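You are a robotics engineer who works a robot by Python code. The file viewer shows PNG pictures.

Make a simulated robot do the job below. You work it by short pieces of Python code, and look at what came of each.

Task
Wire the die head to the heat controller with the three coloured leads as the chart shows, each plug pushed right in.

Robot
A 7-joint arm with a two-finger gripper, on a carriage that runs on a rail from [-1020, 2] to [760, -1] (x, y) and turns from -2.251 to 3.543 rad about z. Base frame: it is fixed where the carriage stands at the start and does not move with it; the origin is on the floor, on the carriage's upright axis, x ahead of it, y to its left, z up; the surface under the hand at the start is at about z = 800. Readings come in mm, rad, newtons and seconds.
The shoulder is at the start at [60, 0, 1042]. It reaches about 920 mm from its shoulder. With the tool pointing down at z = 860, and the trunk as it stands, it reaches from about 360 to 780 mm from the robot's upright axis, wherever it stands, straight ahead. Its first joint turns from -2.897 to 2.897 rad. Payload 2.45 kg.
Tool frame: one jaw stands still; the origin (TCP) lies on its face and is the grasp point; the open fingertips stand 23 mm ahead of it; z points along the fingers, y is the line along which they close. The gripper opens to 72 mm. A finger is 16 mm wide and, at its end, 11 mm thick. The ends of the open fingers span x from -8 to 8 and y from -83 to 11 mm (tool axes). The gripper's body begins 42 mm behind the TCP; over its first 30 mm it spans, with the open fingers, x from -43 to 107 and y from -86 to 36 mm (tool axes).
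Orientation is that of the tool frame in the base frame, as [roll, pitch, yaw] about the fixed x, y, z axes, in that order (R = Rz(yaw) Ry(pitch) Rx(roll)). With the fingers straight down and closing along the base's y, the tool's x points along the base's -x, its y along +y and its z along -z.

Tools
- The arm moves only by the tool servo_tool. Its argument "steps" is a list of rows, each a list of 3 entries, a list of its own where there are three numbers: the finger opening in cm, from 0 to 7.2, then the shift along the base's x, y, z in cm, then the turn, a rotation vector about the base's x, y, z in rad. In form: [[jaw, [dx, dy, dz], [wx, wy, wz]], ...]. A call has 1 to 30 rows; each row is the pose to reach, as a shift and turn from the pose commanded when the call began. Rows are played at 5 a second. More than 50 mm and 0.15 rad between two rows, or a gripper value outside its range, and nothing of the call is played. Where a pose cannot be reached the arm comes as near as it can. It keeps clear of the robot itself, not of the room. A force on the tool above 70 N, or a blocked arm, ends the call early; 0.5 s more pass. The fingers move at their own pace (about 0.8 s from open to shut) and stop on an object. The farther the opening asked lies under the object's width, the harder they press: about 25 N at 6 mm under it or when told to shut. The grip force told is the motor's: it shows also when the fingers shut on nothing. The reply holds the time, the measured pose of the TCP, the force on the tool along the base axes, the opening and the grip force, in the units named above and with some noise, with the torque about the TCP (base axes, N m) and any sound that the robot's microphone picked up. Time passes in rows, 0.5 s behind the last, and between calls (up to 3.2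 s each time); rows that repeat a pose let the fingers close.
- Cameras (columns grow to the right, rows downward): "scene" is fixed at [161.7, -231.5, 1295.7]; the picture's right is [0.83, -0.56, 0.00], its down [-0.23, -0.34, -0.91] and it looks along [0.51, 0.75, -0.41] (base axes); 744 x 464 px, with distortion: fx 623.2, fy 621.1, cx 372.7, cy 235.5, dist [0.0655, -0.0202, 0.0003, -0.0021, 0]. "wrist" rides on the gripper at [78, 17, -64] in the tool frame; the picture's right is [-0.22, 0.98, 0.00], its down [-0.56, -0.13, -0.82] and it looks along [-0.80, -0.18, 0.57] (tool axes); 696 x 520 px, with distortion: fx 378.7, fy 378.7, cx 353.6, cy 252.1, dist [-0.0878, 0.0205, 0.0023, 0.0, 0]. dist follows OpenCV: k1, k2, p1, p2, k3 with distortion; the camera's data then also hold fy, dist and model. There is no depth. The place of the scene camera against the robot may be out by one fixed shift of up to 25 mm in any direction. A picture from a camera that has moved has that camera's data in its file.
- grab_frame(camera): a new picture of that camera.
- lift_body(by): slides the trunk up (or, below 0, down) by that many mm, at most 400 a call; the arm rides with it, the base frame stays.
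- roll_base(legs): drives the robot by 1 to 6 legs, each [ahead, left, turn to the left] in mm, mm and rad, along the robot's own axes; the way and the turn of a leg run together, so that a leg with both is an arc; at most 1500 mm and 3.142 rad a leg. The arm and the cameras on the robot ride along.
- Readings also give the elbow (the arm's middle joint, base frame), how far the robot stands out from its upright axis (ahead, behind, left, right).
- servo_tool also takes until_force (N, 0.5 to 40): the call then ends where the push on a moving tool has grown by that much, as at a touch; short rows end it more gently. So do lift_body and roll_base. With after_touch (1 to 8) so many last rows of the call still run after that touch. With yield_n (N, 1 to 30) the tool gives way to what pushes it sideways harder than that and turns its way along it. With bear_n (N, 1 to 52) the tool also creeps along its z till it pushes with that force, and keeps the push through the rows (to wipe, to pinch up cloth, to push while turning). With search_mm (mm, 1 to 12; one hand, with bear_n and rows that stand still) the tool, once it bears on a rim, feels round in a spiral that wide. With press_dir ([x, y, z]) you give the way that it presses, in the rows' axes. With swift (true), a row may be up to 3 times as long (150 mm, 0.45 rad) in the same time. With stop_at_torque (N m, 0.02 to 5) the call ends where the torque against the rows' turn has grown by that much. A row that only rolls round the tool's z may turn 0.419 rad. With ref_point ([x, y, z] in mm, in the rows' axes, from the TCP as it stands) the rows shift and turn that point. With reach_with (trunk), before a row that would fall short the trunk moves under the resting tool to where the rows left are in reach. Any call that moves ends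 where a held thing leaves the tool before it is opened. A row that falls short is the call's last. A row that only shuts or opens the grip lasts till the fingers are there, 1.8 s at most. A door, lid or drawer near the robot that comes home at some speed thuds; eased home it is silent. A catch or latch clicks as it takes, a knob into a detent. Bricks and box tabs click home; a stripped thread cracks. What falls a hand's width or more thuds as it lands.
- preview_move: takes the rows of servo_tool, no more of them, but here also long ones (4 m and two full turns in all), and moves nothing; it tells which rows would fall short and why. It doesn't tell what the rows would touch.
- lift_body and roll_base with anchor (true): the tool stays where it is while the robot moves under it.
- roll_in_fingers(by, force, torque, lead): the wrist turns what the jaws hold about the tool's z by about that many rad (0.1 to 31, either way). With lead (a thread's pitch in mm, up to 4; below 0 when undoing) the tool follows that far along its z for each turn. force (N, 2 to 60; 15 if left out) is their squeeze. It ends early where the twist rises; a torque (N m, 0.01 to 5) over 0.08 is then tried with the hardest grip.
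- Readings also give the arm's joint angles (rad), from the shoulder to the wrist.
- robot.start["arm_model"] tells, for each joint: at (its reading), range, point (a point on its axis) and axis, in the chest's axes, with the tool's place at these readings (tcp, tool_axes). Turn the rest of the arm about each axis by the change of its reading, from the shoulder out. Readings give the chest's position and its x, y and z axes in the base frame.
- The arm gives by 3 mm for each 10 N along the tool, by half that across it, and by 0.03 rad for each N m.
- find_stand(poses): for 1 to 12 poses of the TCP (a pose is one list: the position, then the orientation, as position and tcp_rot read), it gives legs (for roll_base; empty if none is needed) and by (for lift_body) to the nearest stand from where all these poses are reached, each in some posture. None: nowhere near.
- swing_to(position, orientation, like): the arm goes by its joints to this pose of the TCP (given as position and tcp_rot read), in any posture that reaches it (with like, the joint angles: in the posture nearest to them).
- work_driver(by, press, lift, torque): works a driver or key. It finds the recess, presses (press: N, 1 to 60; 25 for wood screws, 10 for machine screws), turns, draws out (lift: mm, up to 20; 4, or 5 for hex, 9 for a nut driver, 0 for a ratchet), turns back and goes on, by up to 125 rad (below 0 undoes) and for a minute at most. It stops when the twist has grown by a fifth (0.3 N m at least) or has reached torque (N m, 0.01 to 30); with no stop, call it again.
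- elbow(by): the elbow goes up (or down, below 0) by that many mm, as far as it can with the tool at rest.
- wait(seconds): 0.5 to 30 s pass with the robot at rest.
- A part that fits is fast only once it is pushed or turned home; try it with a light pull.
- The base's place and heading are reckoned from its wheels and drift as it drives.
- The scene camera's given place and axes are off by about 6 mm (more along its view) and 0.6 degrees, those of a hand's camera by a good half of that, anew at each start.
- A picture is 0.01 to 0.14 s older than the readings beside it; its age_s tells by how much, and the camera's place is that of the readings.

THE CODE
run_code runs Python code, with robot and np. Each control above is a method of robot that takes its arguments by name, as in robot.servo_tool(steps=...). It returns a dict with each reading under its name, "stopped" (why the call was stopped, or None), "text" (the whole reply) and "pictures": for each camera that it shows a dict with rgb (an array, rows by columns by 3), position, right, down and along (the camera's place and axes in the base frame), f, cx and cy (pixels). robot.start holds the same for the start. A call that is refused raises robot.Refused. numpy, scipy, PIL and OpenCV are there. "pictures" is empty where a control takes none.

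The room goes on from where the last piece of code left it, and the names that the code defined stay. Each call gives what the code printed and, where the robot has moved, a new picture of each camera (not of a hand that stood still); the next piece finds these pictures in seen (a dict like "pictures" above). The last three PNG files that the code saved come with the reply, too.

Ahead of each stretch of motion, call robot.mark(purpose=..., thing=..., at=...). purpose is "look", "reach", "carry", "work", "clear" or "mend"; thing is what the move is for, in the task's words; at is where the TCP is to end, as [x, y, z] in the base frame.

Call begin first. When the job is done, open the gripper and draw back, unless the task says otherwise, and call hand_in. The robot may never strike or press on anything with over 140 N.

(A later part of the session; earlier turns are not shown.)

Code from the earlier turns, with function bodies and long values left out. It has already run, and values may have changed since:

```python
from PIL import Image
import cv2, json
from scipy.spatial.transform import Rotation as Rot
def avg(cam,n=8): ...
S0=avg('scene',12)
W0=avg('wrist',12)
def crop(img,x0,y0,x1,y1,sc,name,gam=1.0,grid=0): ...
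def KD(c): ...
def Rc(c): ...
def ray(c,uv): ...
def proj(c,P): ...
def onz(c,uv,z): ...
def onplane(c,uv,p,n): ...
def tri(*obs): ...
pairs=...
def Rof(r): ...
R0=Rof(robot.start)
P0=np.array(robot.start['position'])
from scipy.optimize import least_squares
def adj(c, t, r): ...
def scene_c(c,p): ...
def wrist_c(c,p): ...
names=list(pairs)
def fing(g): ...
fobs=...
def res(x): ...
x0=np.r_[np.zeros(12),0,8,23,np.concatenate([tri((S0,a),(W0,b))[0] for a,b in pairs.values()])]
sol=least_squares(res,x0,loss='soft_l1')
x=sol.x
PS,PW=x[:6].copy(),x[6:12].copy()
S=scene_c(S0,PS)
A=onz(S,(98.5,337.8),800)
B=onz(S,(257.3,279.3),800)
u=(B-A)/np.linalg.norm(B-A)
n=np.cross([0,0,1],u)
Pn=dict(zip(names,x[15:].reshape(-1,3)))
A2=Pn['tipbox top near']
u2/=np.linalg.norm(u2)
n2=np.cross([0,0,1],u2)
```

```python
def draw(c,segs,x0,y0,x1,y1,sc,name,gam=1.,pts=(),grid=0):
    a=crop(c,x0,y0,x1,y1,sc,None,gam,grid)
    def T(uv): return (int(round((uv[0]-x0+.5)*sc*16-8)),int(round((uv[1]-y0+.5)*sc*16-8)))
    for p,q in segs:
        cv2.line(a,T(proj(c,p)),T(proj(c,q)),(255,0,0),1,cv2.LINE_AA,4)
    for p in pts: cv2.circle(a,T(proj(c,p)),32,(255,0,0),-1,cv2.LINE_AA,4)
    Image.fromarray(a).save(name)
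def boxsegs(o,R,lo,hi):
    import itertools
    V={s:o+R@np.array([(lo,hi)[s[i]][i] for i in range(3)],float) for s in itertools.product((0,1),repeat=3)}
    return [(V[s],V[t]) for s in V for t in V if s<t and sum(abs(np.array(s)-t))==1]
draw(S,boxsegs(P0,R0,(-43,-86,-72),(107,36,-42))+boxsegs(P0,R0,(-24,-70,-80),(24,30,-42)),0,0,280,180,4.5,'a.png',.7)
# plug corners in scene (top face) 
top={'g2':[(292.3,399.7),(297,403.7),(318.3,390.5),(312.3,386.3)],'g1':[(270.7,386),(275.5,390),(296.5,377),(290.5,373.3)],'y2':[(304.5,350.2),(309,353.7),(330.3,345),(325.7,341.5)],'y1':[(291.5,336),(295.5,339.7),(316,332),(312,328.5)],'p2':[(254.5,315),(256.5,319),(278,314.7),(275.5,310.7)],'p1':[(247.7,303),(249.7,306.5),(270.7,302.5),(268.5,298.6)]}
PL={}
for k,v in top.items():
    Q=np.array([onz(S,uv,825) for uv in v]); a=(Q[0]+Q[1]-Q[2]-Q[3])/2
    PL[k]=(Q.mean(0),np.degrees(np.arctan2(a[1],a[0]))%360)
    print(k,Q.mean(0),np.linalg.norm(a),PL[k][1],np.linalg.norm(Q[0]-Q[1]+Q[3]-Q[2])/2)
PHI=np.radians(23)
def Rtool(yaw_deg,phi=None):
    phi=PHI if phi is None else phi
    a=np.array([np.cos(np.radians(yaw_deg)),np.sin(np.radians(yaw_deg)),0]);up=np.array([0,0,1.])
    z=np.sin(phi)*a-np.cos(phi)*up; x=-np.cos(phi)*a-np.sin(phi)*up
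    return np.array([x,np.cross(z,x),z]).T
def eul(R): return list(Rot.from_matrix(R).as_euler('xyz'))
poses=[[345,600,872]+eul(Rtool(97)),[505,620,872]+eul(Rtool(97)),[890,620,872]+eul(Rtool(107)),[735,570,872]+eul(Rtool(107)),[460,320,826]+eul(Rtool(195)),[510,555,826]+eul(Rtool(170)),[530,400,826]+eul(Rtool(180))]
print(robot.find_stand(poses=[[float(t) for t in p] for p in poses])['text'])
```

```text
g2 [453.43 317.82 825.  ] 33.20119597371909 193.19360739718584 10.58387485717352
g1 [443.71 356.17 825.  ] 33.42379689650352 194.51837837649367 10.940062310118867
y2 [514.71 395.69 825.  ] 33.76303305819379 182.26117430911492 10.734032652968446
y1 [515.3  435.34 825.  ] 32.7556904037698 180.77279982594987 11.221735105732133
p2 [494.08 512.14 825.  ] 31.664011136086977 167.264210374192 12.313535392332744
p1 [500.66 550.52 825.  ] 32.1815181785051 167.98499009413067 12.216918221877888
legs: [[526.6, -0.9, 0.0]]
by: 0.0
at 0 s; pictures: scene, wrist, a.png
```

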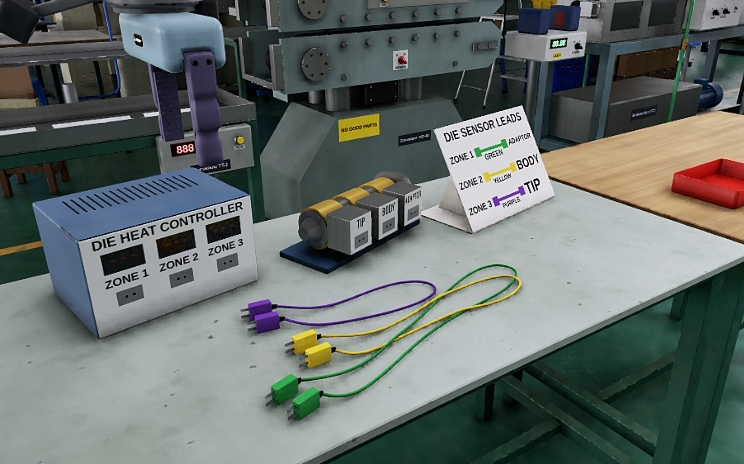

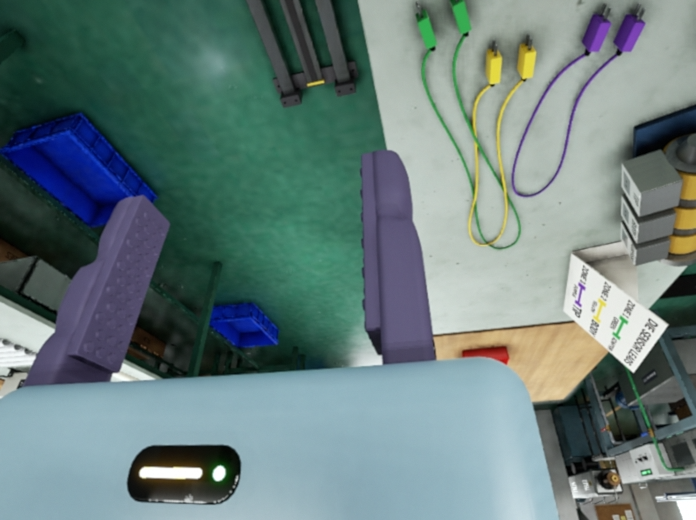

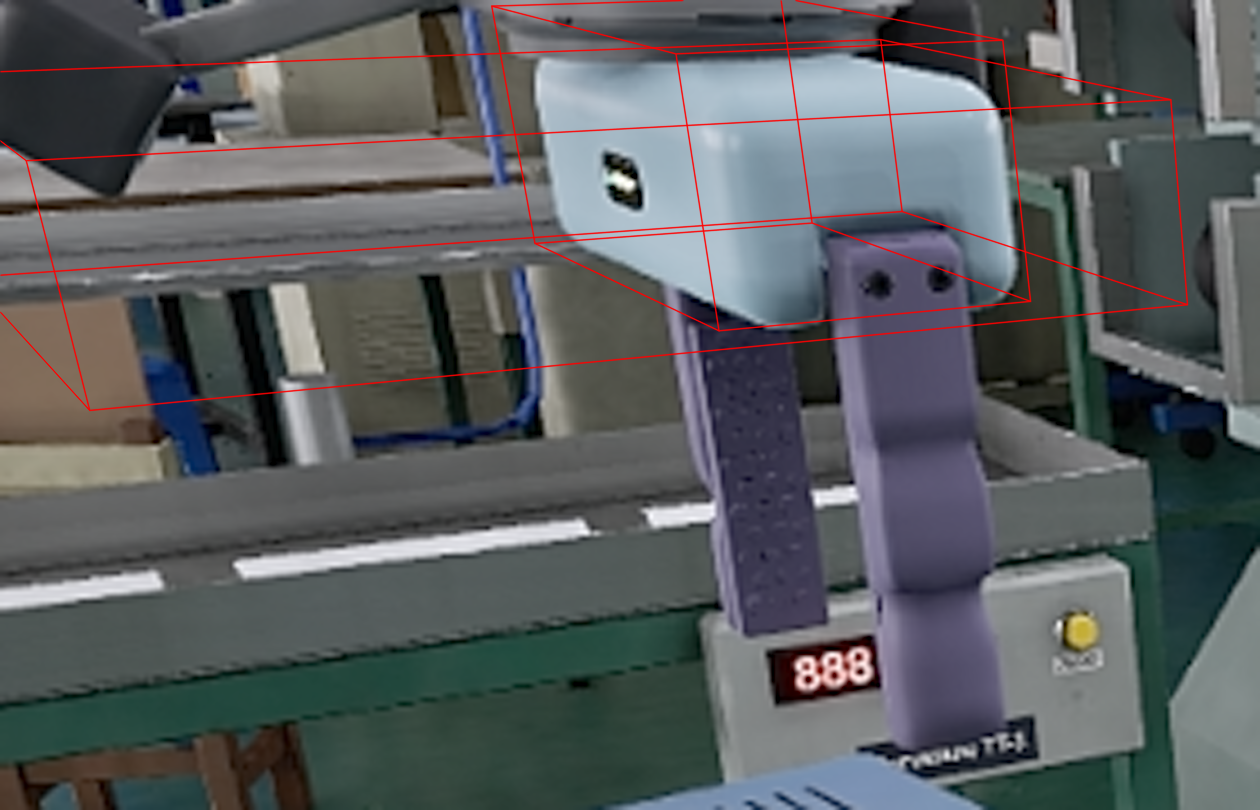

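```python
robot.mark(purpose="reach",thing="purple lead's plug",at=[905,266,1199])
r=robot.roll_base(legs=[[580,0,0]]);print(r['text'])
```

```text
clock: 3.5
position: [908.5, 267.0, 1199.2]
tcp_rot: [-3.141, -0.001, -3.137]
wrist_force: [0.3, 0.3, 0.0]
torque: [-0.01, 0.05, 0.04]
width: 72.0
grasp_force: 0.0
joint angles: [-0.634, 0.042, 0.159, 1.847, -0.438, 1.487, 0.363]
elbow: [685.5, 36.6, 1448.9]
trunk travel left (down, up): [-525.0, 65.0]
robot x, y, heading: [586.3, -2.7, 0.008]
stands out: [386.0, 1816.0, 326.0, 219.0]
chest position: [585.2, -2.3, 1042.1]
chest axes: [[1.0, 0.006, -0.0001], [-0.006, 1.0, 0.0], [0.0001, 0.0, 1.0]]
at 4 s; pictures: scene, wrist
```

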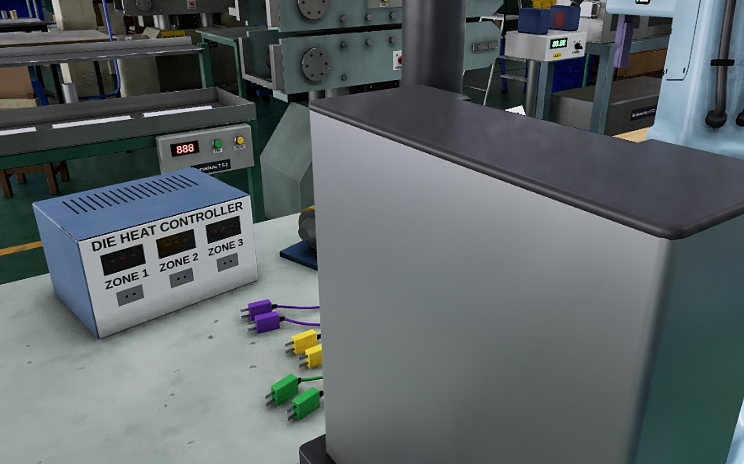

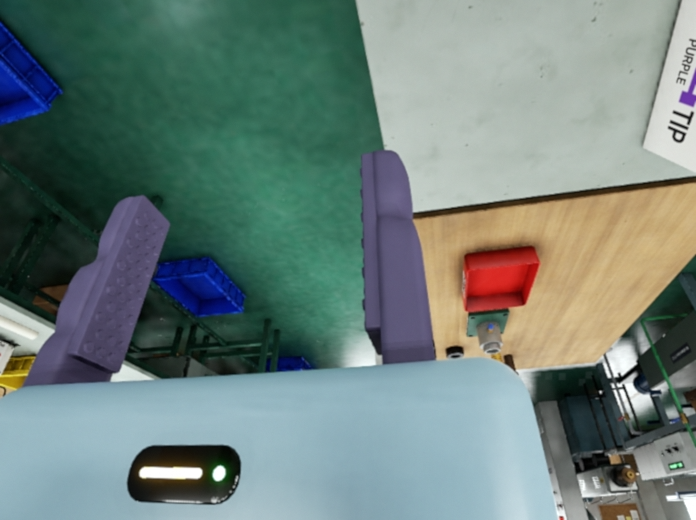

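```python
robot.mark(purpose="reach",thing="purple lead's plug",at=[535,415,1199])
r=robot.roll_base(legs=[[0,0,1.0]]);print(r['text'])
```

```text
clock: 7.7
position: [850.3, 325.1, 1198.8]
tcp_rot: [3.141, -0.001, -2.938]
wrist_force: [0.5, 0.0, 0.7]
torque: [-0.02, 0.0, 0.01]
width: 72.0
grasp_force: 0.0
joint angles: [-0.634, 0.042, 0.159, 1.847, -0.438, 1.487, 0.363]
elbow: [677.9, 55.3, 1446.4]
trunk travel left (down, up): [-525.0, 65.0]
robot x, y, heading: [586.5, -1.9, 0.208]
stands out: [401.0, 1802.0, 490.0, 219.0]
chest position: [585.3, -2.3, 1042.1]
chest axes: [[0.9792, 0.2027, 0.0], [-0.2027, 0.9792, 0.0], [0.0, 0.0, 1.0]]
stops so far: 1
stopped in leg 1: the robot was blocked (the scanner: something stands in the base's way); the commanded pose is now the measured one
at 8 s; pictures: scene, wrist
```

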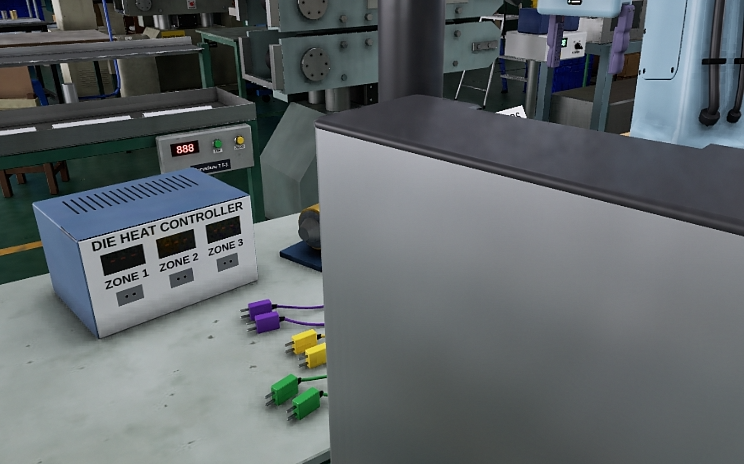

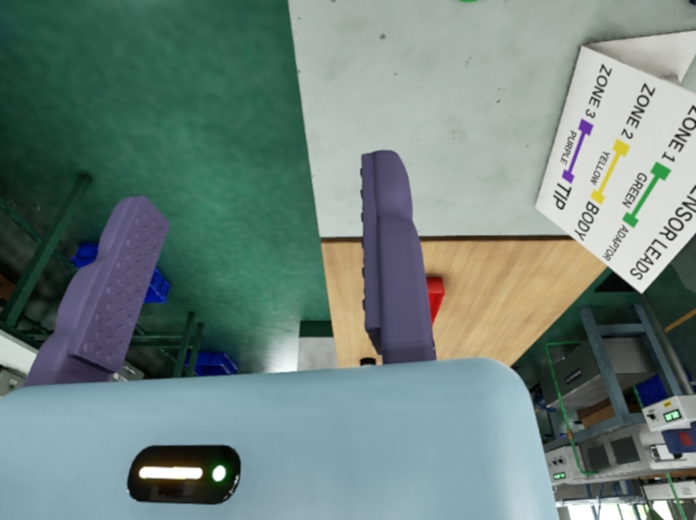

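```python
from scipy.spatial.transform import Slerp
UP=np.array([0,0,1.])
def avec(y): return np.array([np.cos(np.radians(y)),np.sin(np.radians(y)),0])
class St: pass
C=St(); C.p=np.array(r['position'],float); C.R=Rof(r); C.j=7.2; LAST=r
def rows_from(poses):
    return [[float(j),[float(t) for t in (np.array(p)-C.p)/10],[float(t) for t in Rot.from_matrix(R@C.R.T).as_rotvec()]] for p,R,j in poses]
def curve(ctrl,R1,j1,step=40,rstep=.125,ease=True,R0_=None,j0=None,n=None,rspan=(0,1)):
    """Bezier through control points ctrl (first = start)"""
    from math import comb
    R0_=C.R if R0_ is None else R0_; j0=C.j if j0 is None else j0
    ctrl=np.array(ctrl,float);m=len(ctrl)-1
    B=lambda t: sum(comb(m,i)*t**i*(1-t)**(m-i)*ctrl[i] for i in range(m+1))
    sl=Slerp([0,1],Rot.from_matrix([R0_,R1]))
    def mk(n):
        t=np.arange(1,n+1)/n
        if ease and n>2: t=.5*t+.5*(3*t*t-2*t**3)
        u=np.clip((t-rspan[0])/(rspan[1]-rspan[0]),0,1)
        return [(B(s),sl(v).as_matrix(),j0+(j1-j0)*s) for s,v in zip(t,u)]
    if n: return mk(n)
    for n in range(1,200):
        o=mk(n);pp=[(ctrl[0],R0_,0)]+o
        if all(np.linalg.norm(b[0]-a[0])<=step and Rot.from_matrix(b[1]@a[1].T).magnitude()<=rstep for a,b in zip(pp,pp[1:])): return o
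def play(poses,quiet=False,**kw):
    global LAST
    r=robot.servo_tool(steps=rows_from(poses),**kw); LAST=r
    if r['stopped'] or any(k in kw for k in('bear_n','yield_n')):
        C.p=np.array(r['position'],float);C.R=Rof(r)
    else: C.p=np.array(poses[-1][0],float);C.R=poses[-1][1]
    C.j=poses[-1][2]
    if not quiet: print(r['text']); print('meas-cmd',np.array(r['position'])-C.p,np.degrees(Rot.from_matrix(Rof(r)@C.R.T).as_rotvec()))
    return r
def tcp_for_tip(tip,R): return np.array(tip,float)-23*R[:,2]
def grasp_pose(k,h=0):
    c,y=PL[k];R=Rtool(y);return tcp_for_tip([c[0],c[1],805+h],R),R
seq=[(np.array([660,450,1010.]),Rtool(100,np.radians(12)),5),(grasp_pose('p1',60)+(5,)),(grasp_pose('p1')+(5,)),(np.array([735,560,873.]),Rtool(107),3),(grasp_pose('p2')+(5,)),(np.array([505,620,873.]),Rtool(97),3),
(grasp_pose('y1')+(5,)),(np.array([812,590,873.]),Rtool(107),3),(grasp_pose('y2')+(5,)),(np.array([425,612,873.]),Rtool(97),3),(grasp_pose('g1')+(5,)),(np.array([888,612,873.]),Rtool(107),3),(grasp_pose('g2')+(5,)),(np.array([345,602,873.]),Rtool(97),3)]
print(robot.preview_move(steps=rows_from(seq[:8]))['text'])
print(robot.preview_move(steps=rows_from([seq[0]]+seq[8:]))['text'])
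```

```text
every row is in reach
would fall short: row 4, 5, 6, 7 (row 4: the arm would meet the robot's body; short by 60.0 mm and 1.065 rad; another posture of the arm reaches the last pose; with reach_with the robot looks for a place from which the rows are in reach)
at 8 s; pictures: scene, wrist
```

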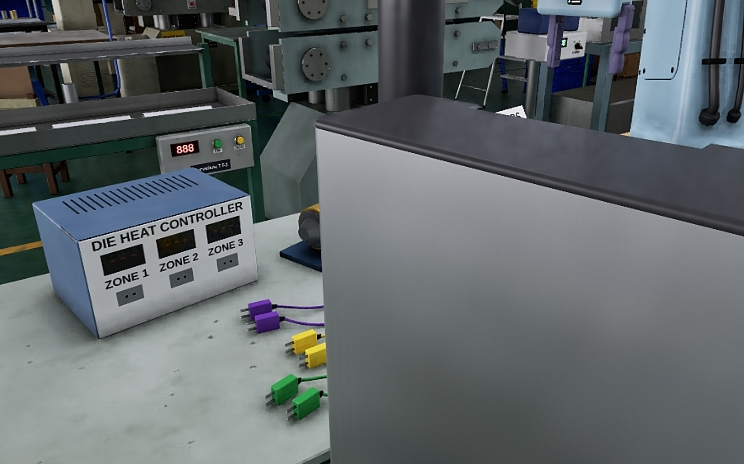

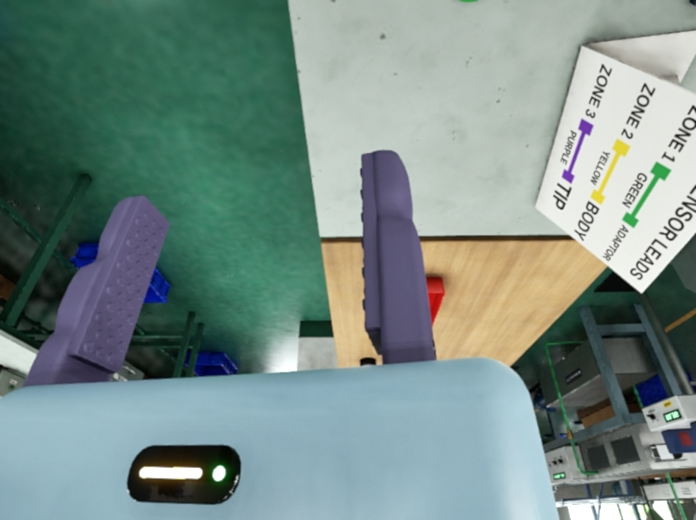

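```python
def pv(s): return robot.preview_move(steps=rows_from(s))['text']
for k in('g1','g2'):
    print(k,pv([seq[0],grasp_pose(k,80)+(5,),grasp_pose(k)+(5,)]))
    print(k,pv([seq[0],seq[1],grasp_pose(k,80)+(5,),grasp_pose(k)+(5,)]))
    print(k,pv([seq[0],seq[9],grasp_pose(k,80)+(5,),grasp_pose(k)+(5,)]))
    print(k,pv([seq[0],seq[11],grasp_pose(k,80)+(5,),grasp_pose(k)+(5,)]))
print(pv([seq[0],seq[11]]));print(pv([seq[0],seq[13]]))
```

```text
g1 would fall short: row 2, 3 (row 2: the arm would meet the robot's body; short by 48.0 mm and 0.89 rad; another posture of the arm reaches the last pose; with reach_with the robot looks for a place from which the rows are in reach)
g1 would fall short: row 3, 4 (row 3: the arm would meet the robot's body; short by 34.0 mm and 0.995 rad; another posture of the arm reaches the last pose; with reach_with the robot looks for a place from which the rows are in reach)
g1 would fall short: row 3, 4 (row 3: the arm would meet the robot's body; short by 65.0 mm and 1.169 rad; another posture of the arm reaches the last pose; with reach_with the robot looks for a place from which the rows are in reach)
g1 would fall short: row 3, 4 (row 3: the arm would meet the robot's body; short by 72.0 mm and 0.681 rad; another posture of the arm reaches the last pose; with reach_with the robot looks for a place from which the rows are in reach)
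g2 would fall short: row 2, 3 (row 2: the arm would meet the robot's body; short by 48.0 mm and 0.873 rad; another posture of the arm reaches the last pose; with reach_with the robot looks for a place from which the rows are in reach)
g2 would fall short: row 3, 4 (row 3: the arm would meet the robot's body; short by 40.0 mm and 0.995 rad; another posture of the arm reaches the last pose; with reach_with the robot looks for a place from which the rows are in reach)
g2 would fall short: row 3, 4 (row 3: the arm would meet the robot's body; short by 75.0 mm and 1.169 rad; another posture of the arm reaches the last pose; with reach_with the robot looks for a place from which the rows are in reach)
g2 would fall short: row 3, 4 (row 3: the arm would meet the robot's body; short by 73.0 mm and 0.663 rad; another posture of the arm reaches the last pose; with reach_with the robot looks for a place from which the rows are in reach)
every row is in reach
every row is in reach
at 8 s; pictures: scene, wrist
```

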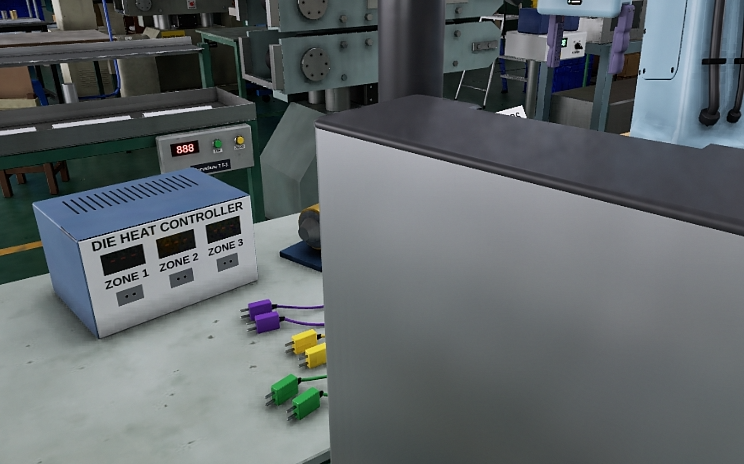

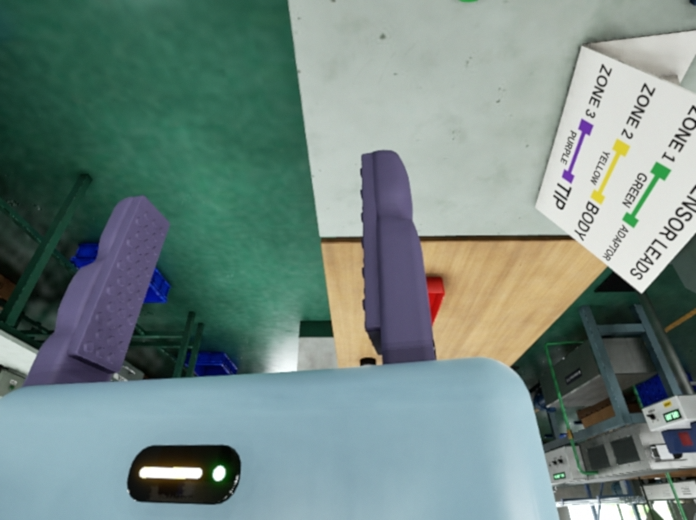

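```python
AM=robot.start['arm_model'];Q0=np.array(AM['at']);AP=np.array(AM['point']);AA=np.array(AM['axis']);LIM=np.array(AM['range'])
def fk(q,rr=None):
    rr=rr or LAST
    Rch=np.array(rr['chest axes']).T;pch=np.array(rr['chest position'])
    R=np.eye(3);t=np.zeros(3);pts=[];ax=[]
    for i in range(7):
        pts.append(Rch@(R@AP[i]+t)+pch);ax.append(Rch@R@AA[i])
        Ri=Rot.from_rotvec(AA[i]/np.linalg.norm(AA[i])*(q[i]-Q0[i])).as_matrix()
        t=R@(AP[i]-Ri@AP[i])+t;R=R@Ri
    return Rch@(R@np.array(AM['tcp'])+t)+pch,Rch@R@np.array(AM['tool_axes']).T,np.array(pts),np.array(ax)
print(fk(np.array(LAST['joint angles']))[:2],C.p)
def ik_path(q,poses,p0=None,R0_=None):
    out=[]
    for p,R,_ in poses:
        for it in range(200):
            pp,RR,pts,ax=fk(q)
            e=np.r_[(p-pp)/300,Rot.from_matrix(R@RR.T).as_rotvec()]
            if np.linalg.norm(e)<1e-4:break
            e*=min(1,.05/np.linalg.norm(e))
            J=np.array([np.r_[np.cross(ax[i],pp-pts[i])/300,ax[i]] for i in range(7)]).T
            q=q+J.T@np.linalg.solve(J@J.T+1e-4*np.eye(6),e)
        out.append(q.copy())
    return out
allseq=seq
for s,q in zip(allseq,ik_path(np.array(LAST['joint angles']),allseq)):
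    _,_,pts,_=fk(q);print(s[0],q,'elbow',pts[3],'wrist',pts[5])
for yaw in(170,180,186,190,195):
  for xy in[(444,356),(500,450)]:
    R=Rtool(yaw);print(yaw,xy,pv([seq[0],(tcp_for_tip([*xy,850],R),R,5)])[:120])
```

```text
(array([ 849.55,  323.63, 1199.52]), array([[-0.98, -0.2 ,  0.  ],
       [-0.2 ,  0.98,  0.  ],
       [-0.  ,  0.  , -1.  ]])) [ 850.3  325.1 1198.8]
[ 660.  450. 1010.] [-0.93  0.36  0.47  2.12 -0.41  0.58 -0.12] elbow [ 703.38  176.26 1409.52] wrist [ 666.54  412.82 1187.63]
[509.45 548.65 886.17] [-0.96  0.97  0.82  1.76 -0.7   0.61 -0.95] elbow [ 755.45  342.36 1250.02] wrist [ 578.85  533.86 1053.34]
[509.45 548.65 826.17] [-1.01  1.06  0.74  1.75 -0.73  0.49 -0.91] elbow [ 749.24  364.2  1214.07] wrist [578.84 533.87 993.34]
[735. 560. 873.] [-0.87  0.8   0.37  1.89 -0.39  0.18 -0.28] elbow [ 782.02  294.86 1298.89] wrist [ 755.73  492.14 1040.17]
[502.84 510.16 826.17] [-1.03  1.    0.69  1.9  -0.73  0.36 -0.78] elbow [ 739.41  355.24 1236.56] wrist [572.06 494.48 993.34]
[505. 620. 873.] [-1.61  0.86 -0.01  1.65 -0.22  0.28  0.19] elbow [ 563.84  332.21 1278.44] wrist [ 513.63  549.57 1040.16]
[524.29 435.47 826.17] [-0.92  0.97  0.75  2.11 -0.86  0.33 -0.88] elbow [ 772.57  336.96 1248.7 ] wrist [595.23 436.41 993.34]
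[812. 590. 873.] [-0.68  0.91  0.5   1.69 -0.53  0.37 -0.42] elbow [ 844.35  286.04 1265.26] wrist [ 832.73  522.15 1040.17]
[523.69 396.05 826.17] [-0.96  0.91  0.69  2.24 -0.86  0.19 -0.8 ] elbow [ 757.05  329.9  1267.94] wrist [594.59 398.83 993.34]
[425. 612. 873.] [-1.82  0.89 -0.12  1.58 -0.13  0.34  0.23] elbow [ 499.82  317.19 1267.8 ] wrist [ 433.63  541.57 1040.16]
[452.41 358.42 826.17] [-1.15  0.9   0.68  2.25 -0.87  0.18 -0.8 ] elbow [ 691.97  344.69 1269.67] wrist [521.09 376.19 993.34]
[888. 612. 873.] [-0.57  1.02  0.59  1.47 -0.58  0.57 -0.61] elbow [ 888.62  277.91 1227.94] wrist [ 908.73  544.15 1040.17]
[462.18 319.87 826.17] [-1.25  0.83  0.54  2.39 -0.79 -0.02 -0.73] elbow [ 660.5   330.73 1293.04] wrist [531.26 336.05 993.34]
[345. 602. 873.] [-2.02  0.95 -0.25  1.46 -0.01  0.44  0.22] elbow [ 437.69  294.61 1248.32] wrist [ 353.63  531.57 1040.16]
170 (444, 356) every row is in reach
170 (500, 450) every row is in reach
180 (444, 356) every row is in reach
180 (500, 450) every row is in reach
186 (444, 356) every row is in reach
186 (500, 450) every row is in reach
190 (444, 356) every row is in reach
190 (500, 450) every row is in reach
195 (444, 356) would fall short: row 2 (row 2: the arm would meet the robot's body; short by 44.0 mm and 0.768 rad; another posture of 
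195 (500, 450) would fall short: row 2 (row 2: the arm would meet the robot's body; short by 23.0 mm and 0.524 rad; another posture of
at 8 s; pictures: scene, wrist
```

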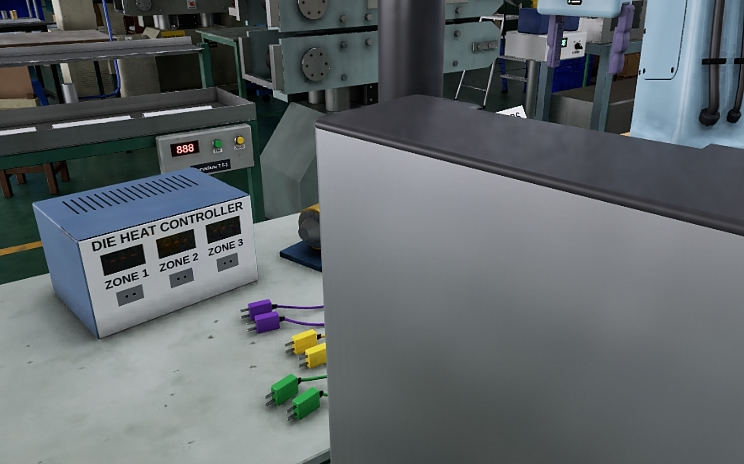

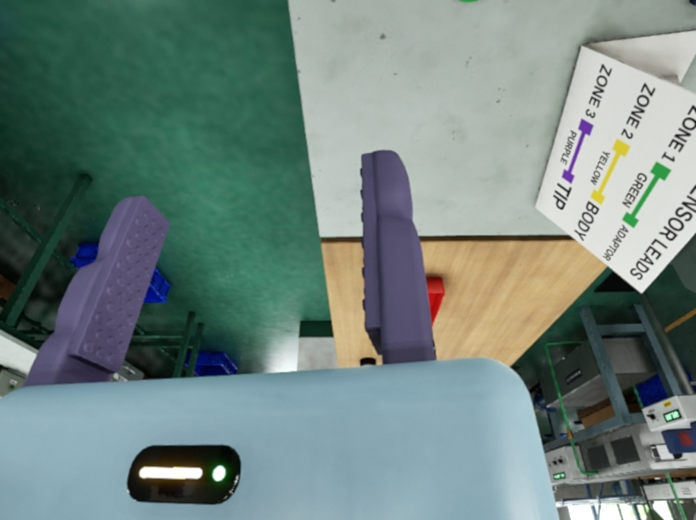

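```python
robot.mark(purpose="reach",thing="purple lead's plug",at=[515,543,875])
r=robot.lift_body(by=-150);print(r['text']);LAST=r
C.p=np.array(r['position'],float);C.R=Rof(r)
path=curve([C.p,[650,470,950.]],Rtool(105,np.radians(14)),5.5)
print(len(path),pv(path))
```

```text
clock: 10.1
position: [850.5, 325.3, 1049.7]
tcp_rot: [3.141, -0.001, -2.938]
wrist_force: [0.3, -1.0, -0.4]
torque: [0.03, -0.02, -0.02]
width: 72.0
grasp_force: 0.0
joint angles: [-0.623, 0.044, 0.169, 1.847, -0.438, 1.487, 0.365]
elbow: [677.0, 53.2, 1295.9]
trunk travel left (down, up): [-375.0, 215.0]
robot x, y, heading: [586.5, -1.9, 0.208]
stands out: [401.0, 1802.0, 490.0, 219.0]
chest position: [585.4, -0.5, 893.1]
chest axes: [[0.9792, 0.2027, 0.0], [-0.2027, 0.9792, 0.0], [0.0, 0.0, 1.0]]
stops so far: 1
17 every row is in reach
at 10 s; pictures: scene, wrist
```

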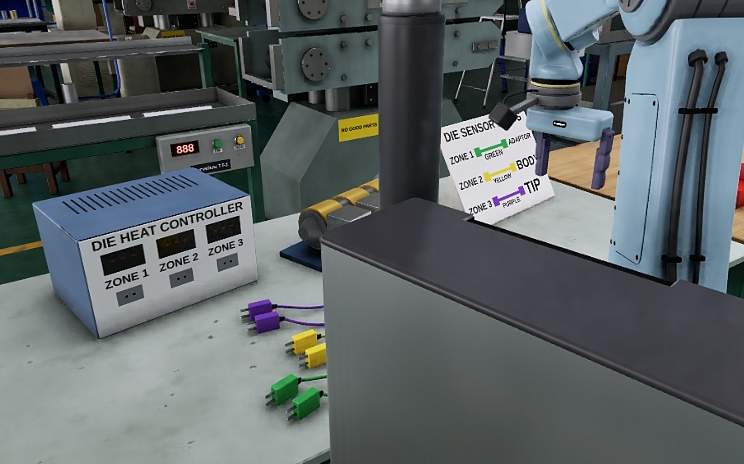

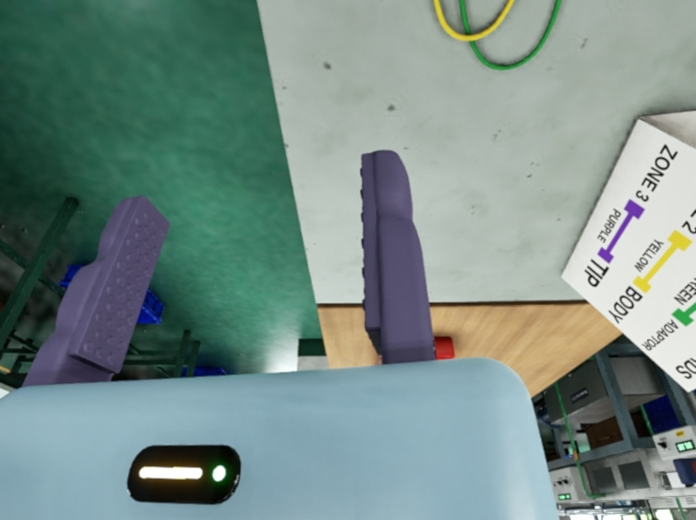

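```python
r=play(path)
WP={}
def shot(name,n=6):
    p=avg('wrist',n); rr=robot.grab_frame(camera='wrist')
    # average pose readings
    ps=[];Rs=[]
    for i in range(8):
        g=robot.grab_frame(camera='wrist');q=g['pictures']['wrist'];ps.append(q['position']);Rs.append(Rc(q))
    p['position']=np.mean(ps,0);M=np.mean(Rs,0);p['right'],p['down'],p['along']=M
    p['spread']=np.std(ps,0);p['reading']={k:v for k,v in g.items() if k!='pictures'}
    WP[name]=p;return p
p=shot('v1');print(p['spread'],p['reading'])
crop(p,0,0,696,380,2,'a.png',grid=20)
```

```text
clock: 13.9
position: [649.4, 467.9, 949.1]
tcp_rot: [3.139, 0.245, -1.31]
wrist_force: [0.4, 0.1, 0.9]
torque: [-0.04, -0.03, 0.0]
width: 55.8
grasp_force: 0.1
joint angles: [-0.874, 0.253, 0.539, 1.957, -0.328, 0.852, -0.396]
elbow: [687.8, 141.6, 1276.5]
joints allow a turn about the tool's z of: [3.665, -3.142]
trunk travel left (down, up): [-375.0, 215.0]
robot x, y, heading: [586.5, -1.9, 0.208]
stands out: [401.0, 1802.0, 490.0, 219.0]
chest position: [585.3, -0.6, 893.1]
chest axes: [[0.9792, 0.2027, 0.0], [-0.2027, 0.9792, 0.0], [0.0, 0.0, 1.0]]
stops so far: 1
meas-cmd [-0.6 -2.1 -0.9] [-0.    0.15 -0.02]
[0. 0. 0.] {'stopped': None, 'text': 'taken', 'taken': ''}
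at 14 s; pictures: scene, wrist, a.png
```

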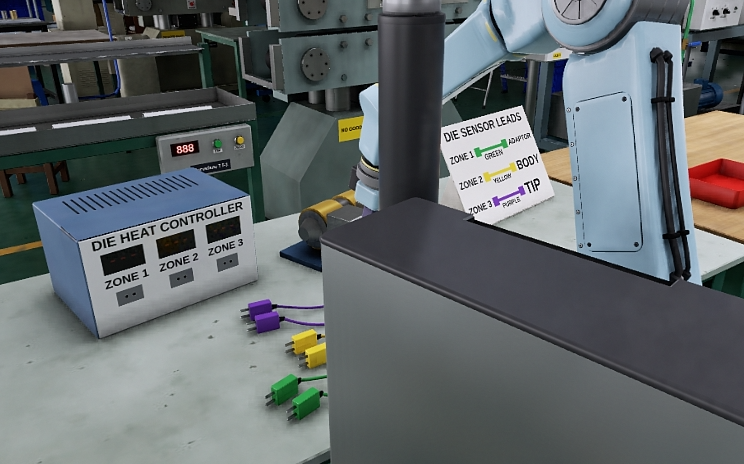

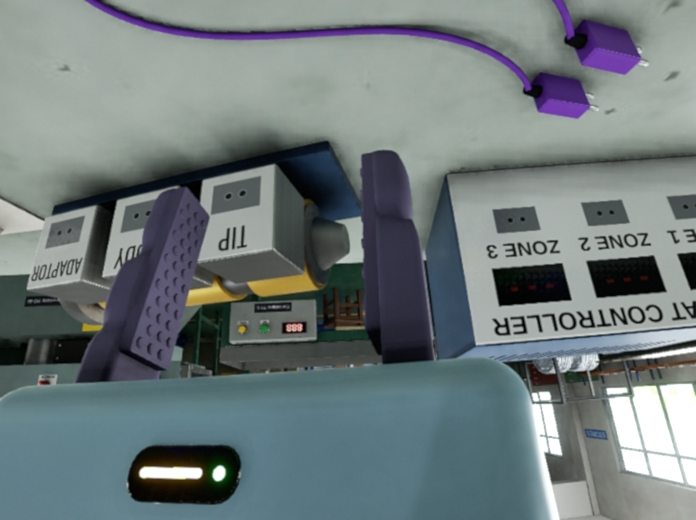

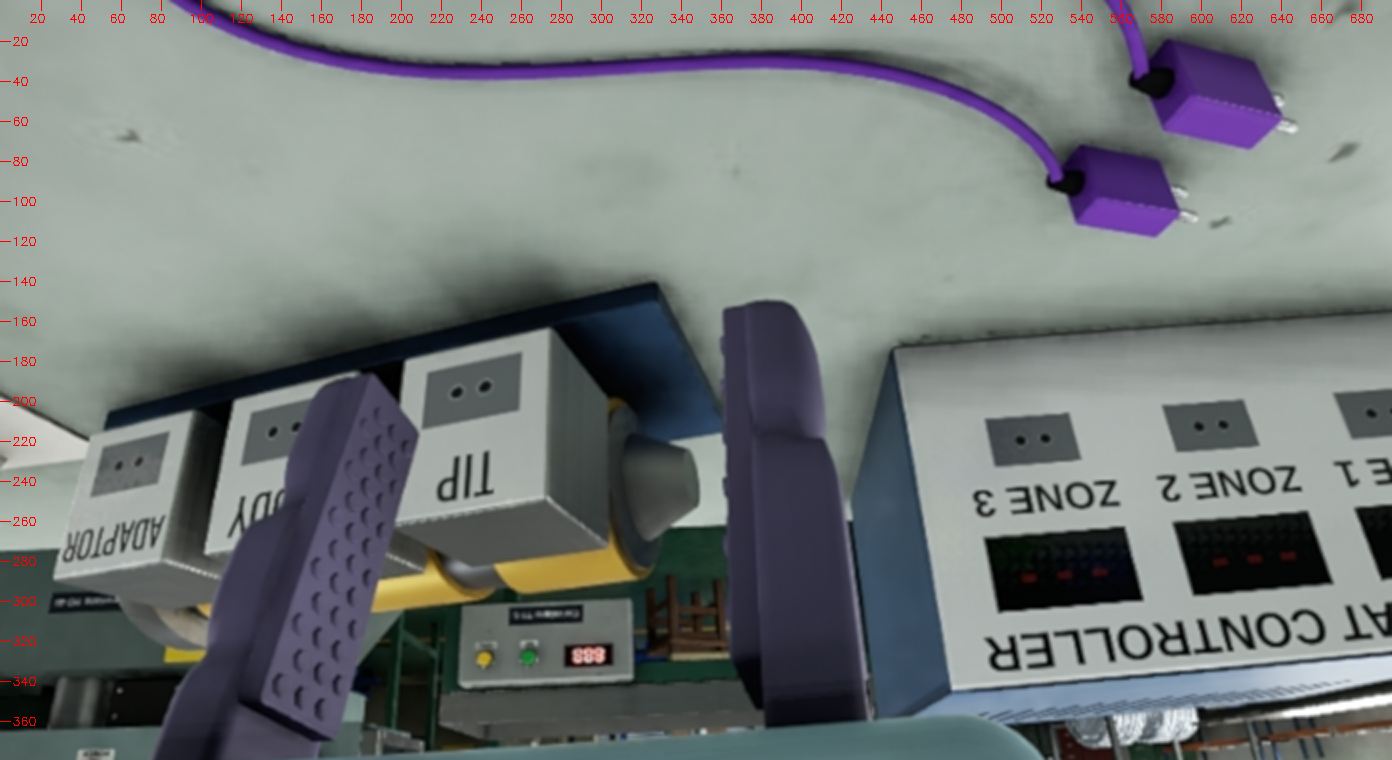

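```python
V1=wrist_c(WP['v1'],PW)
print(V1['position'],WP['v1']['position'],np.array(LAST['position'])+Rof(LAST)@np.array([78,17,-64]))
def dot(c,uv,rad=3.2):
    g=(c['f32'] if 'f32' in c else c['rgb'].astype(float)).mean(2);uv=np.array(uv,float)
    for it in range(6):
        x0,y0=int(round(uv[0]))-int(rad)-3,int(round(uv[1]))-int(rad)-3;n=2*int(rad)+7
        pt=g[y0:y0+n,x0:x0+n];yy,xx=np.mgrid[y0:y0+n,x0:x0+n];d=np.hypot(xx-uv[0],yy-uv[1])
        bg=np.median(pt[(d>rad)&(d<rad+2)]);w=np.clip(bg*.85-pt,0,None)*(d<=rad)
        uv=np.array([(w*xx).sum(),(w*yy).sum()])/w.sum()
    return uv
H_S={'z1a':(126.2,295.8),'z1b':(133.6,293.4),'z2a':(177.7,278.3),'z2b':(184.4,276.2),'z3a':(224.2,262.6),'z3b':(230.3,260.6),'ta':(359,240.3),'tb':(363,238.3),'ba':(386.4,226),'bb':(390,224.3),'aa':(410.9,213),'ab':(414.4,211.4)}
H_1={'z1b':(684.8,206),'z2a':(611,211.5),'z2b':(598.7,212.3),'z3a':(522,218),'z3b':(510,219.3),'ta':(242,192.3),'tb':(227.5,195.5),'bb':(135.7,215),'aa':(68.7,230),'ab':(58.7,232)}
for k in H_S: H_S[k]=dot(S0,H_S[k],1.9)
for k in H_1: H_1[k]=dot(V1,H_1[k]); print(k,H_1[k],*tri((S,H_S[k]),(V1,H_1[k])))
def plugsegs(c,yaw,edge=True,L=34,Wd=25,T=12.5):
    a=avec(yaw);l=np.cross(UP,a);R=np.array([a,l,UP]).T
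    w,h=(T,Wd) if edge else (Wd,T)
    o=np.array([c[0],c[1],c[2]])
    sg=boxsegs(o,R,(-L/2,-w/2,-h/2),(L/2,w/2,h/2))
    for s in(-5.5,5.5):
        q=o+a*L/2+(UP if edge else l)*s; sg.append((q,q+a*14))
    return sg
draw(V1,plugsegs(PL['p1'][0]-[0,0,12.5],PL['p1'][1])+plugsegs(PL['p2'][0]-[0,0,12.5],PL['p2'][1]),500,0,680,140,7,'a.png',.7,grid=10)
crop(V1,190,150,300,270,9,'b.png',grid=10)
```

```text
[659.98 376.71 991.73] [657.3 375.5 993. ] [656.65 375.44 992.31]
z1b [685.16 206.32] [343.71 640.45 852.02] [1.3081771199769416, 1.3081771199771428]
z2a [611.14 211.84] [411.93 649.44 852.09] [1.3045831028932076, 1.304583102892888]
z2b [599.03 212.78] [422.89 650.85 852.05] [1.3889639953838824, 1.388963995383742]
z3a [522.17 218.71] [491.55 659.43 852.36] [1.35467760252044, 1.3546776025206297]
z3b [509.76 219.74] [502.39 660.87 852.3 ] [1.4629023519536817, 1.4629023519538673]
ta [242.12 192.91] [719.59 606.82 852.21] [1.4690234983793353, 1.4690234983791013]
tb [228.03 195.87] [730.3  610.41 852.1 ] [1.472224853361719, 1.4722248533616349]
bb [136.04 215.45] [807.68 635.47 851.51] [1.5861868587711418, 1.5861868587710937]
aa [ 69.04 230.27] [788.44 546.07 907.68] [0.9170317917228374, 0.9170317917229611]
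ab [ 58.99 232.49] [804.75 558.68 902.66] [0.26427284933354667, 0.2642728493336764]
at 14 s; pictures: a.png, b.png
```

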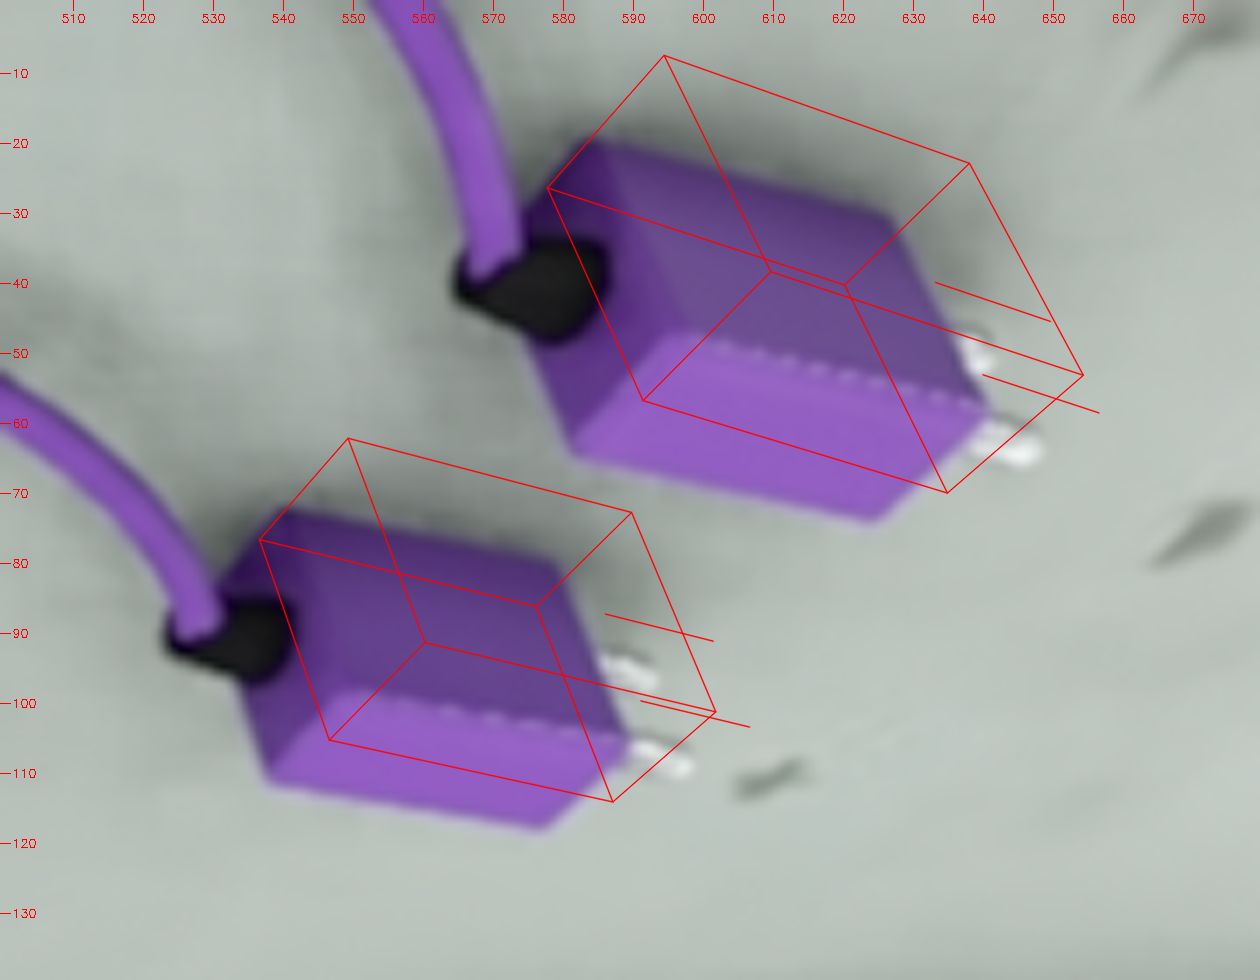

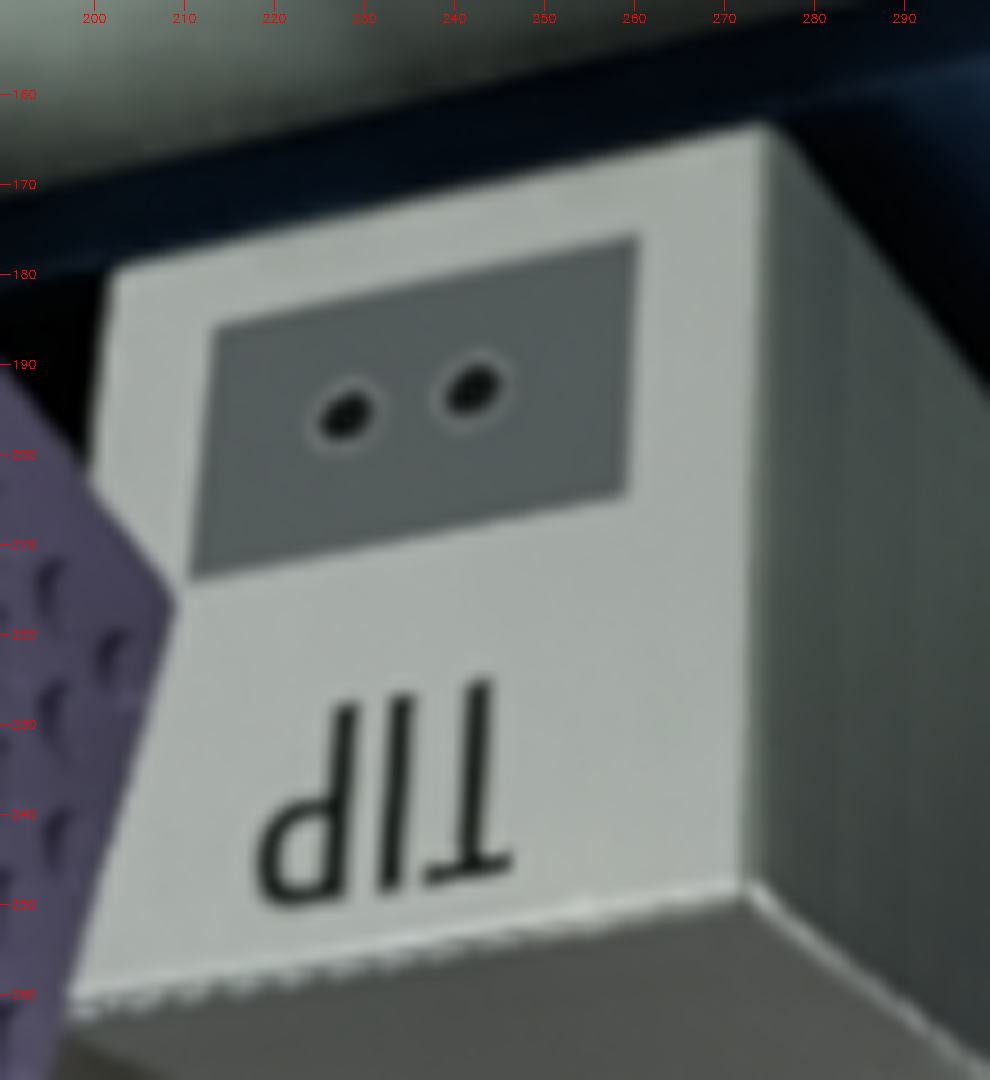

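```python
def topfit(c,uvs,z):
    Q=np.array([onz(c,uv,z) for uv in uvs]); a=(Q[0]+Q[1]-Q[2]-Q[3])/2
    y=np.degrees(np.arctan2(a[1],a[0]))%360
    print(Q.mean(0),'len',np.linalg.norm(a).round(2),'yaw',y.round(2),'w',(np.linalg.norm(Q[0]-Q[1]+Q[3]-Q[2])/2).round(2));return Q.mean(0),y
PL['p1']=topfit(V1,[(590,105),(577.5,118.2),(537,111.5),(548,98.3)],825)
PL['p2']=topfit(V1,[(641.5,57.5),(625,74.3),(580.5,64.5),(595.5,47)],825)
def pose_at(c,yaw,back,side,ztip,phi=None):
    """fingertip centre of the fixed jaw: 'back' behind c, 'side' along tool +y"""
    R=Rtool(yaw,phi);t=np.array([c[0],c[1],0.])-avec(yaw)*back+R[:,1]*side+UP*ztip
    return tcp_for_tip(t,R),R
p,R=pose_at(*PL['p1'],3,11,852)
print(p)
path=curve([C.p,[560,530,935],p],R,4.8);print(len(path),pv(path))
r=play(path);shot('v2');crop(WP['v2'],0,0,696,380,2,'a.png',grid=20)
```

```text
[505.36 555.55 825.  ] len 32.67 yaw 171.12 w 12.44
[498.29 516.72 825.  ] len 32.75 yaw 170.8 w 12.27
[515.5  542.83 873.17]
12 every row is in reach
clock: 16.8
position: [513.9, 542.0, 873.6]
tcp_rot: [-3.14, 0.405, -0.156]
wrist_force: [0.0, -0.6, -0.1]
torque: [0.01, 0.03, -0.02]
width: 48.8
grasp_force: 0.0
joint angles: [-0.916, 0.719, 0.867, 1.698, -0.456, 0.899, -1.274]
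elbow: [742.6, 283.6, 1183.9]
joints allow a turn about the tool's z of: [5.236, -2.094]
trunk travel left (down, up): [-375.0, 215.0]
robot x, y, heading: [586.5, -1.9, 0.208]
stands out: [401.0, 1802.0, 620.0, 218.0]
chest position: [585.5, -0.6, 892.6]
chest axes: [[0.9793, 0.2026, -0.0001], [-0.2026, 0.9793, 0.0001], [0.0001, -0.0001, 1.0]]
stops so far: 1
meas-cmd [-1.6  -0.83  0.43] [ 0.11  0.19 -0.1 ]
at 17 s; pictures: scene, wrist, a.png
```

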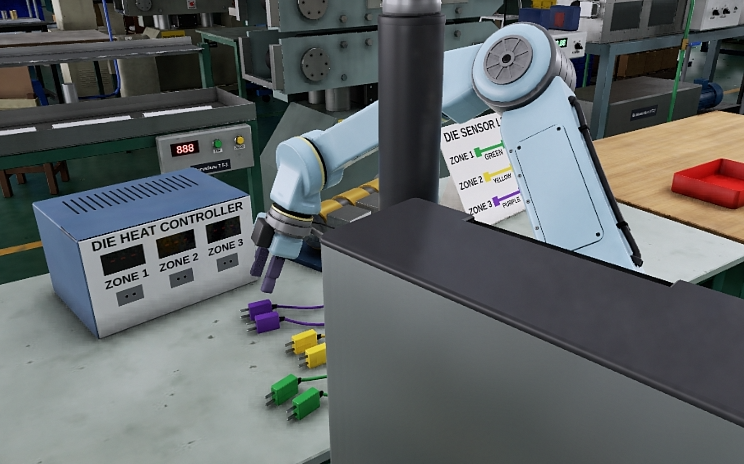

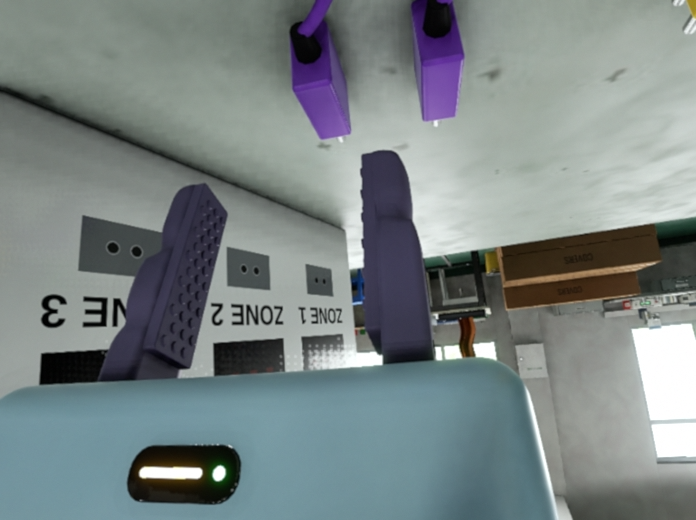

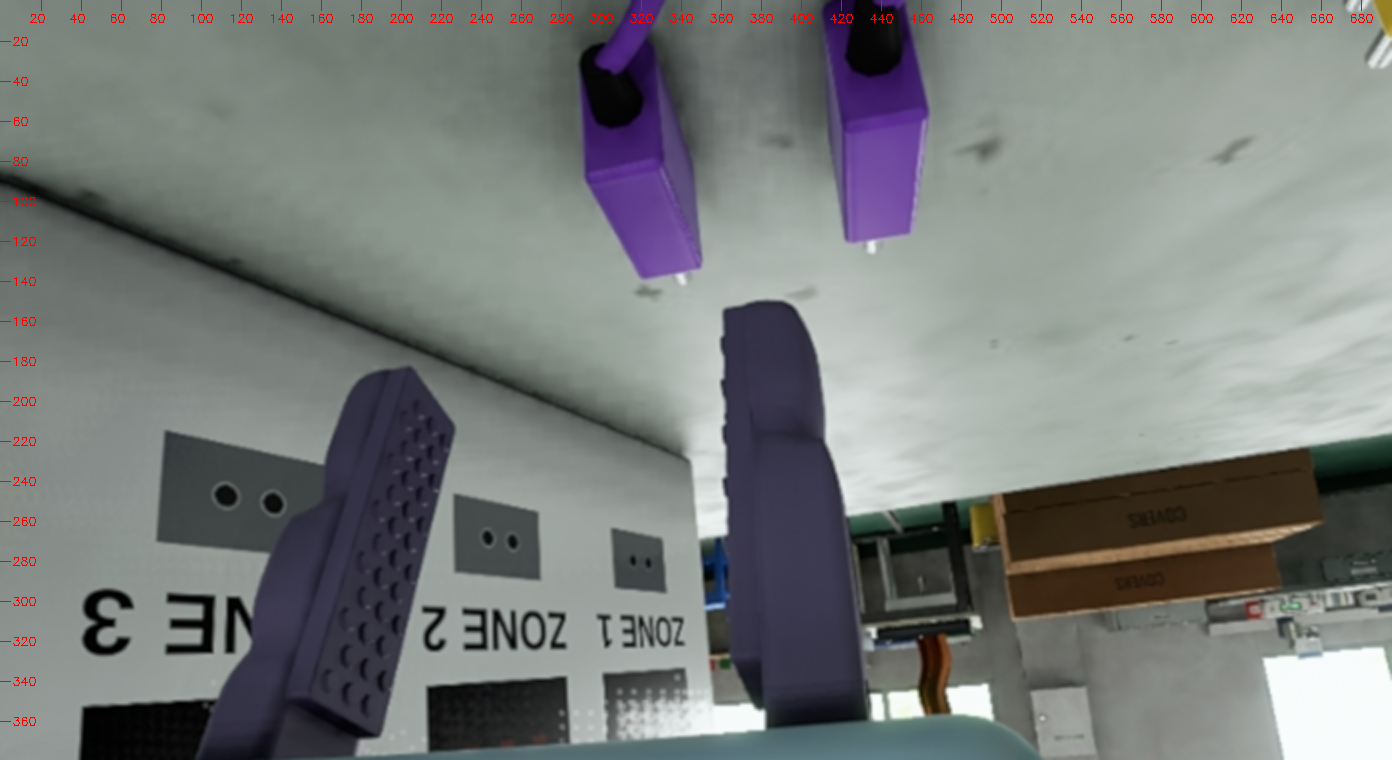

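```python
crop(WP['v2'],270,0,520,170,5.5,'a.png',.8,grid=10)
crop(WP['v1'],520,0,696,130,7,'b.png',.8,grid=10)
crop(WP['v2'],60,170,360,310,4.5,'c.png',.8,grid=10)
H_2={'z1a':(323.5,281),'z1b':(315.7,280),'z2a':(255.7,270),'z2b':(243.3,268.3),'z3a':(136,250.7),'z3b':(112,247)}
for k in H_2: H_2[k]=dot(WP['v2'],H_2[k],{'1':2.6,'2':3.6,'3':6}[k[1]]);print(k,H_2[k])
```

```text
z1a [323.72 281.01]
z1b [316.07 279.91]
z2a [255.89 270.4 ]
z2b [243.45 268.42]
z3a [136.25 251.24]
z3b [112.58 247.41]
at 17 s; pictures: a.png, b.png, c.png
```

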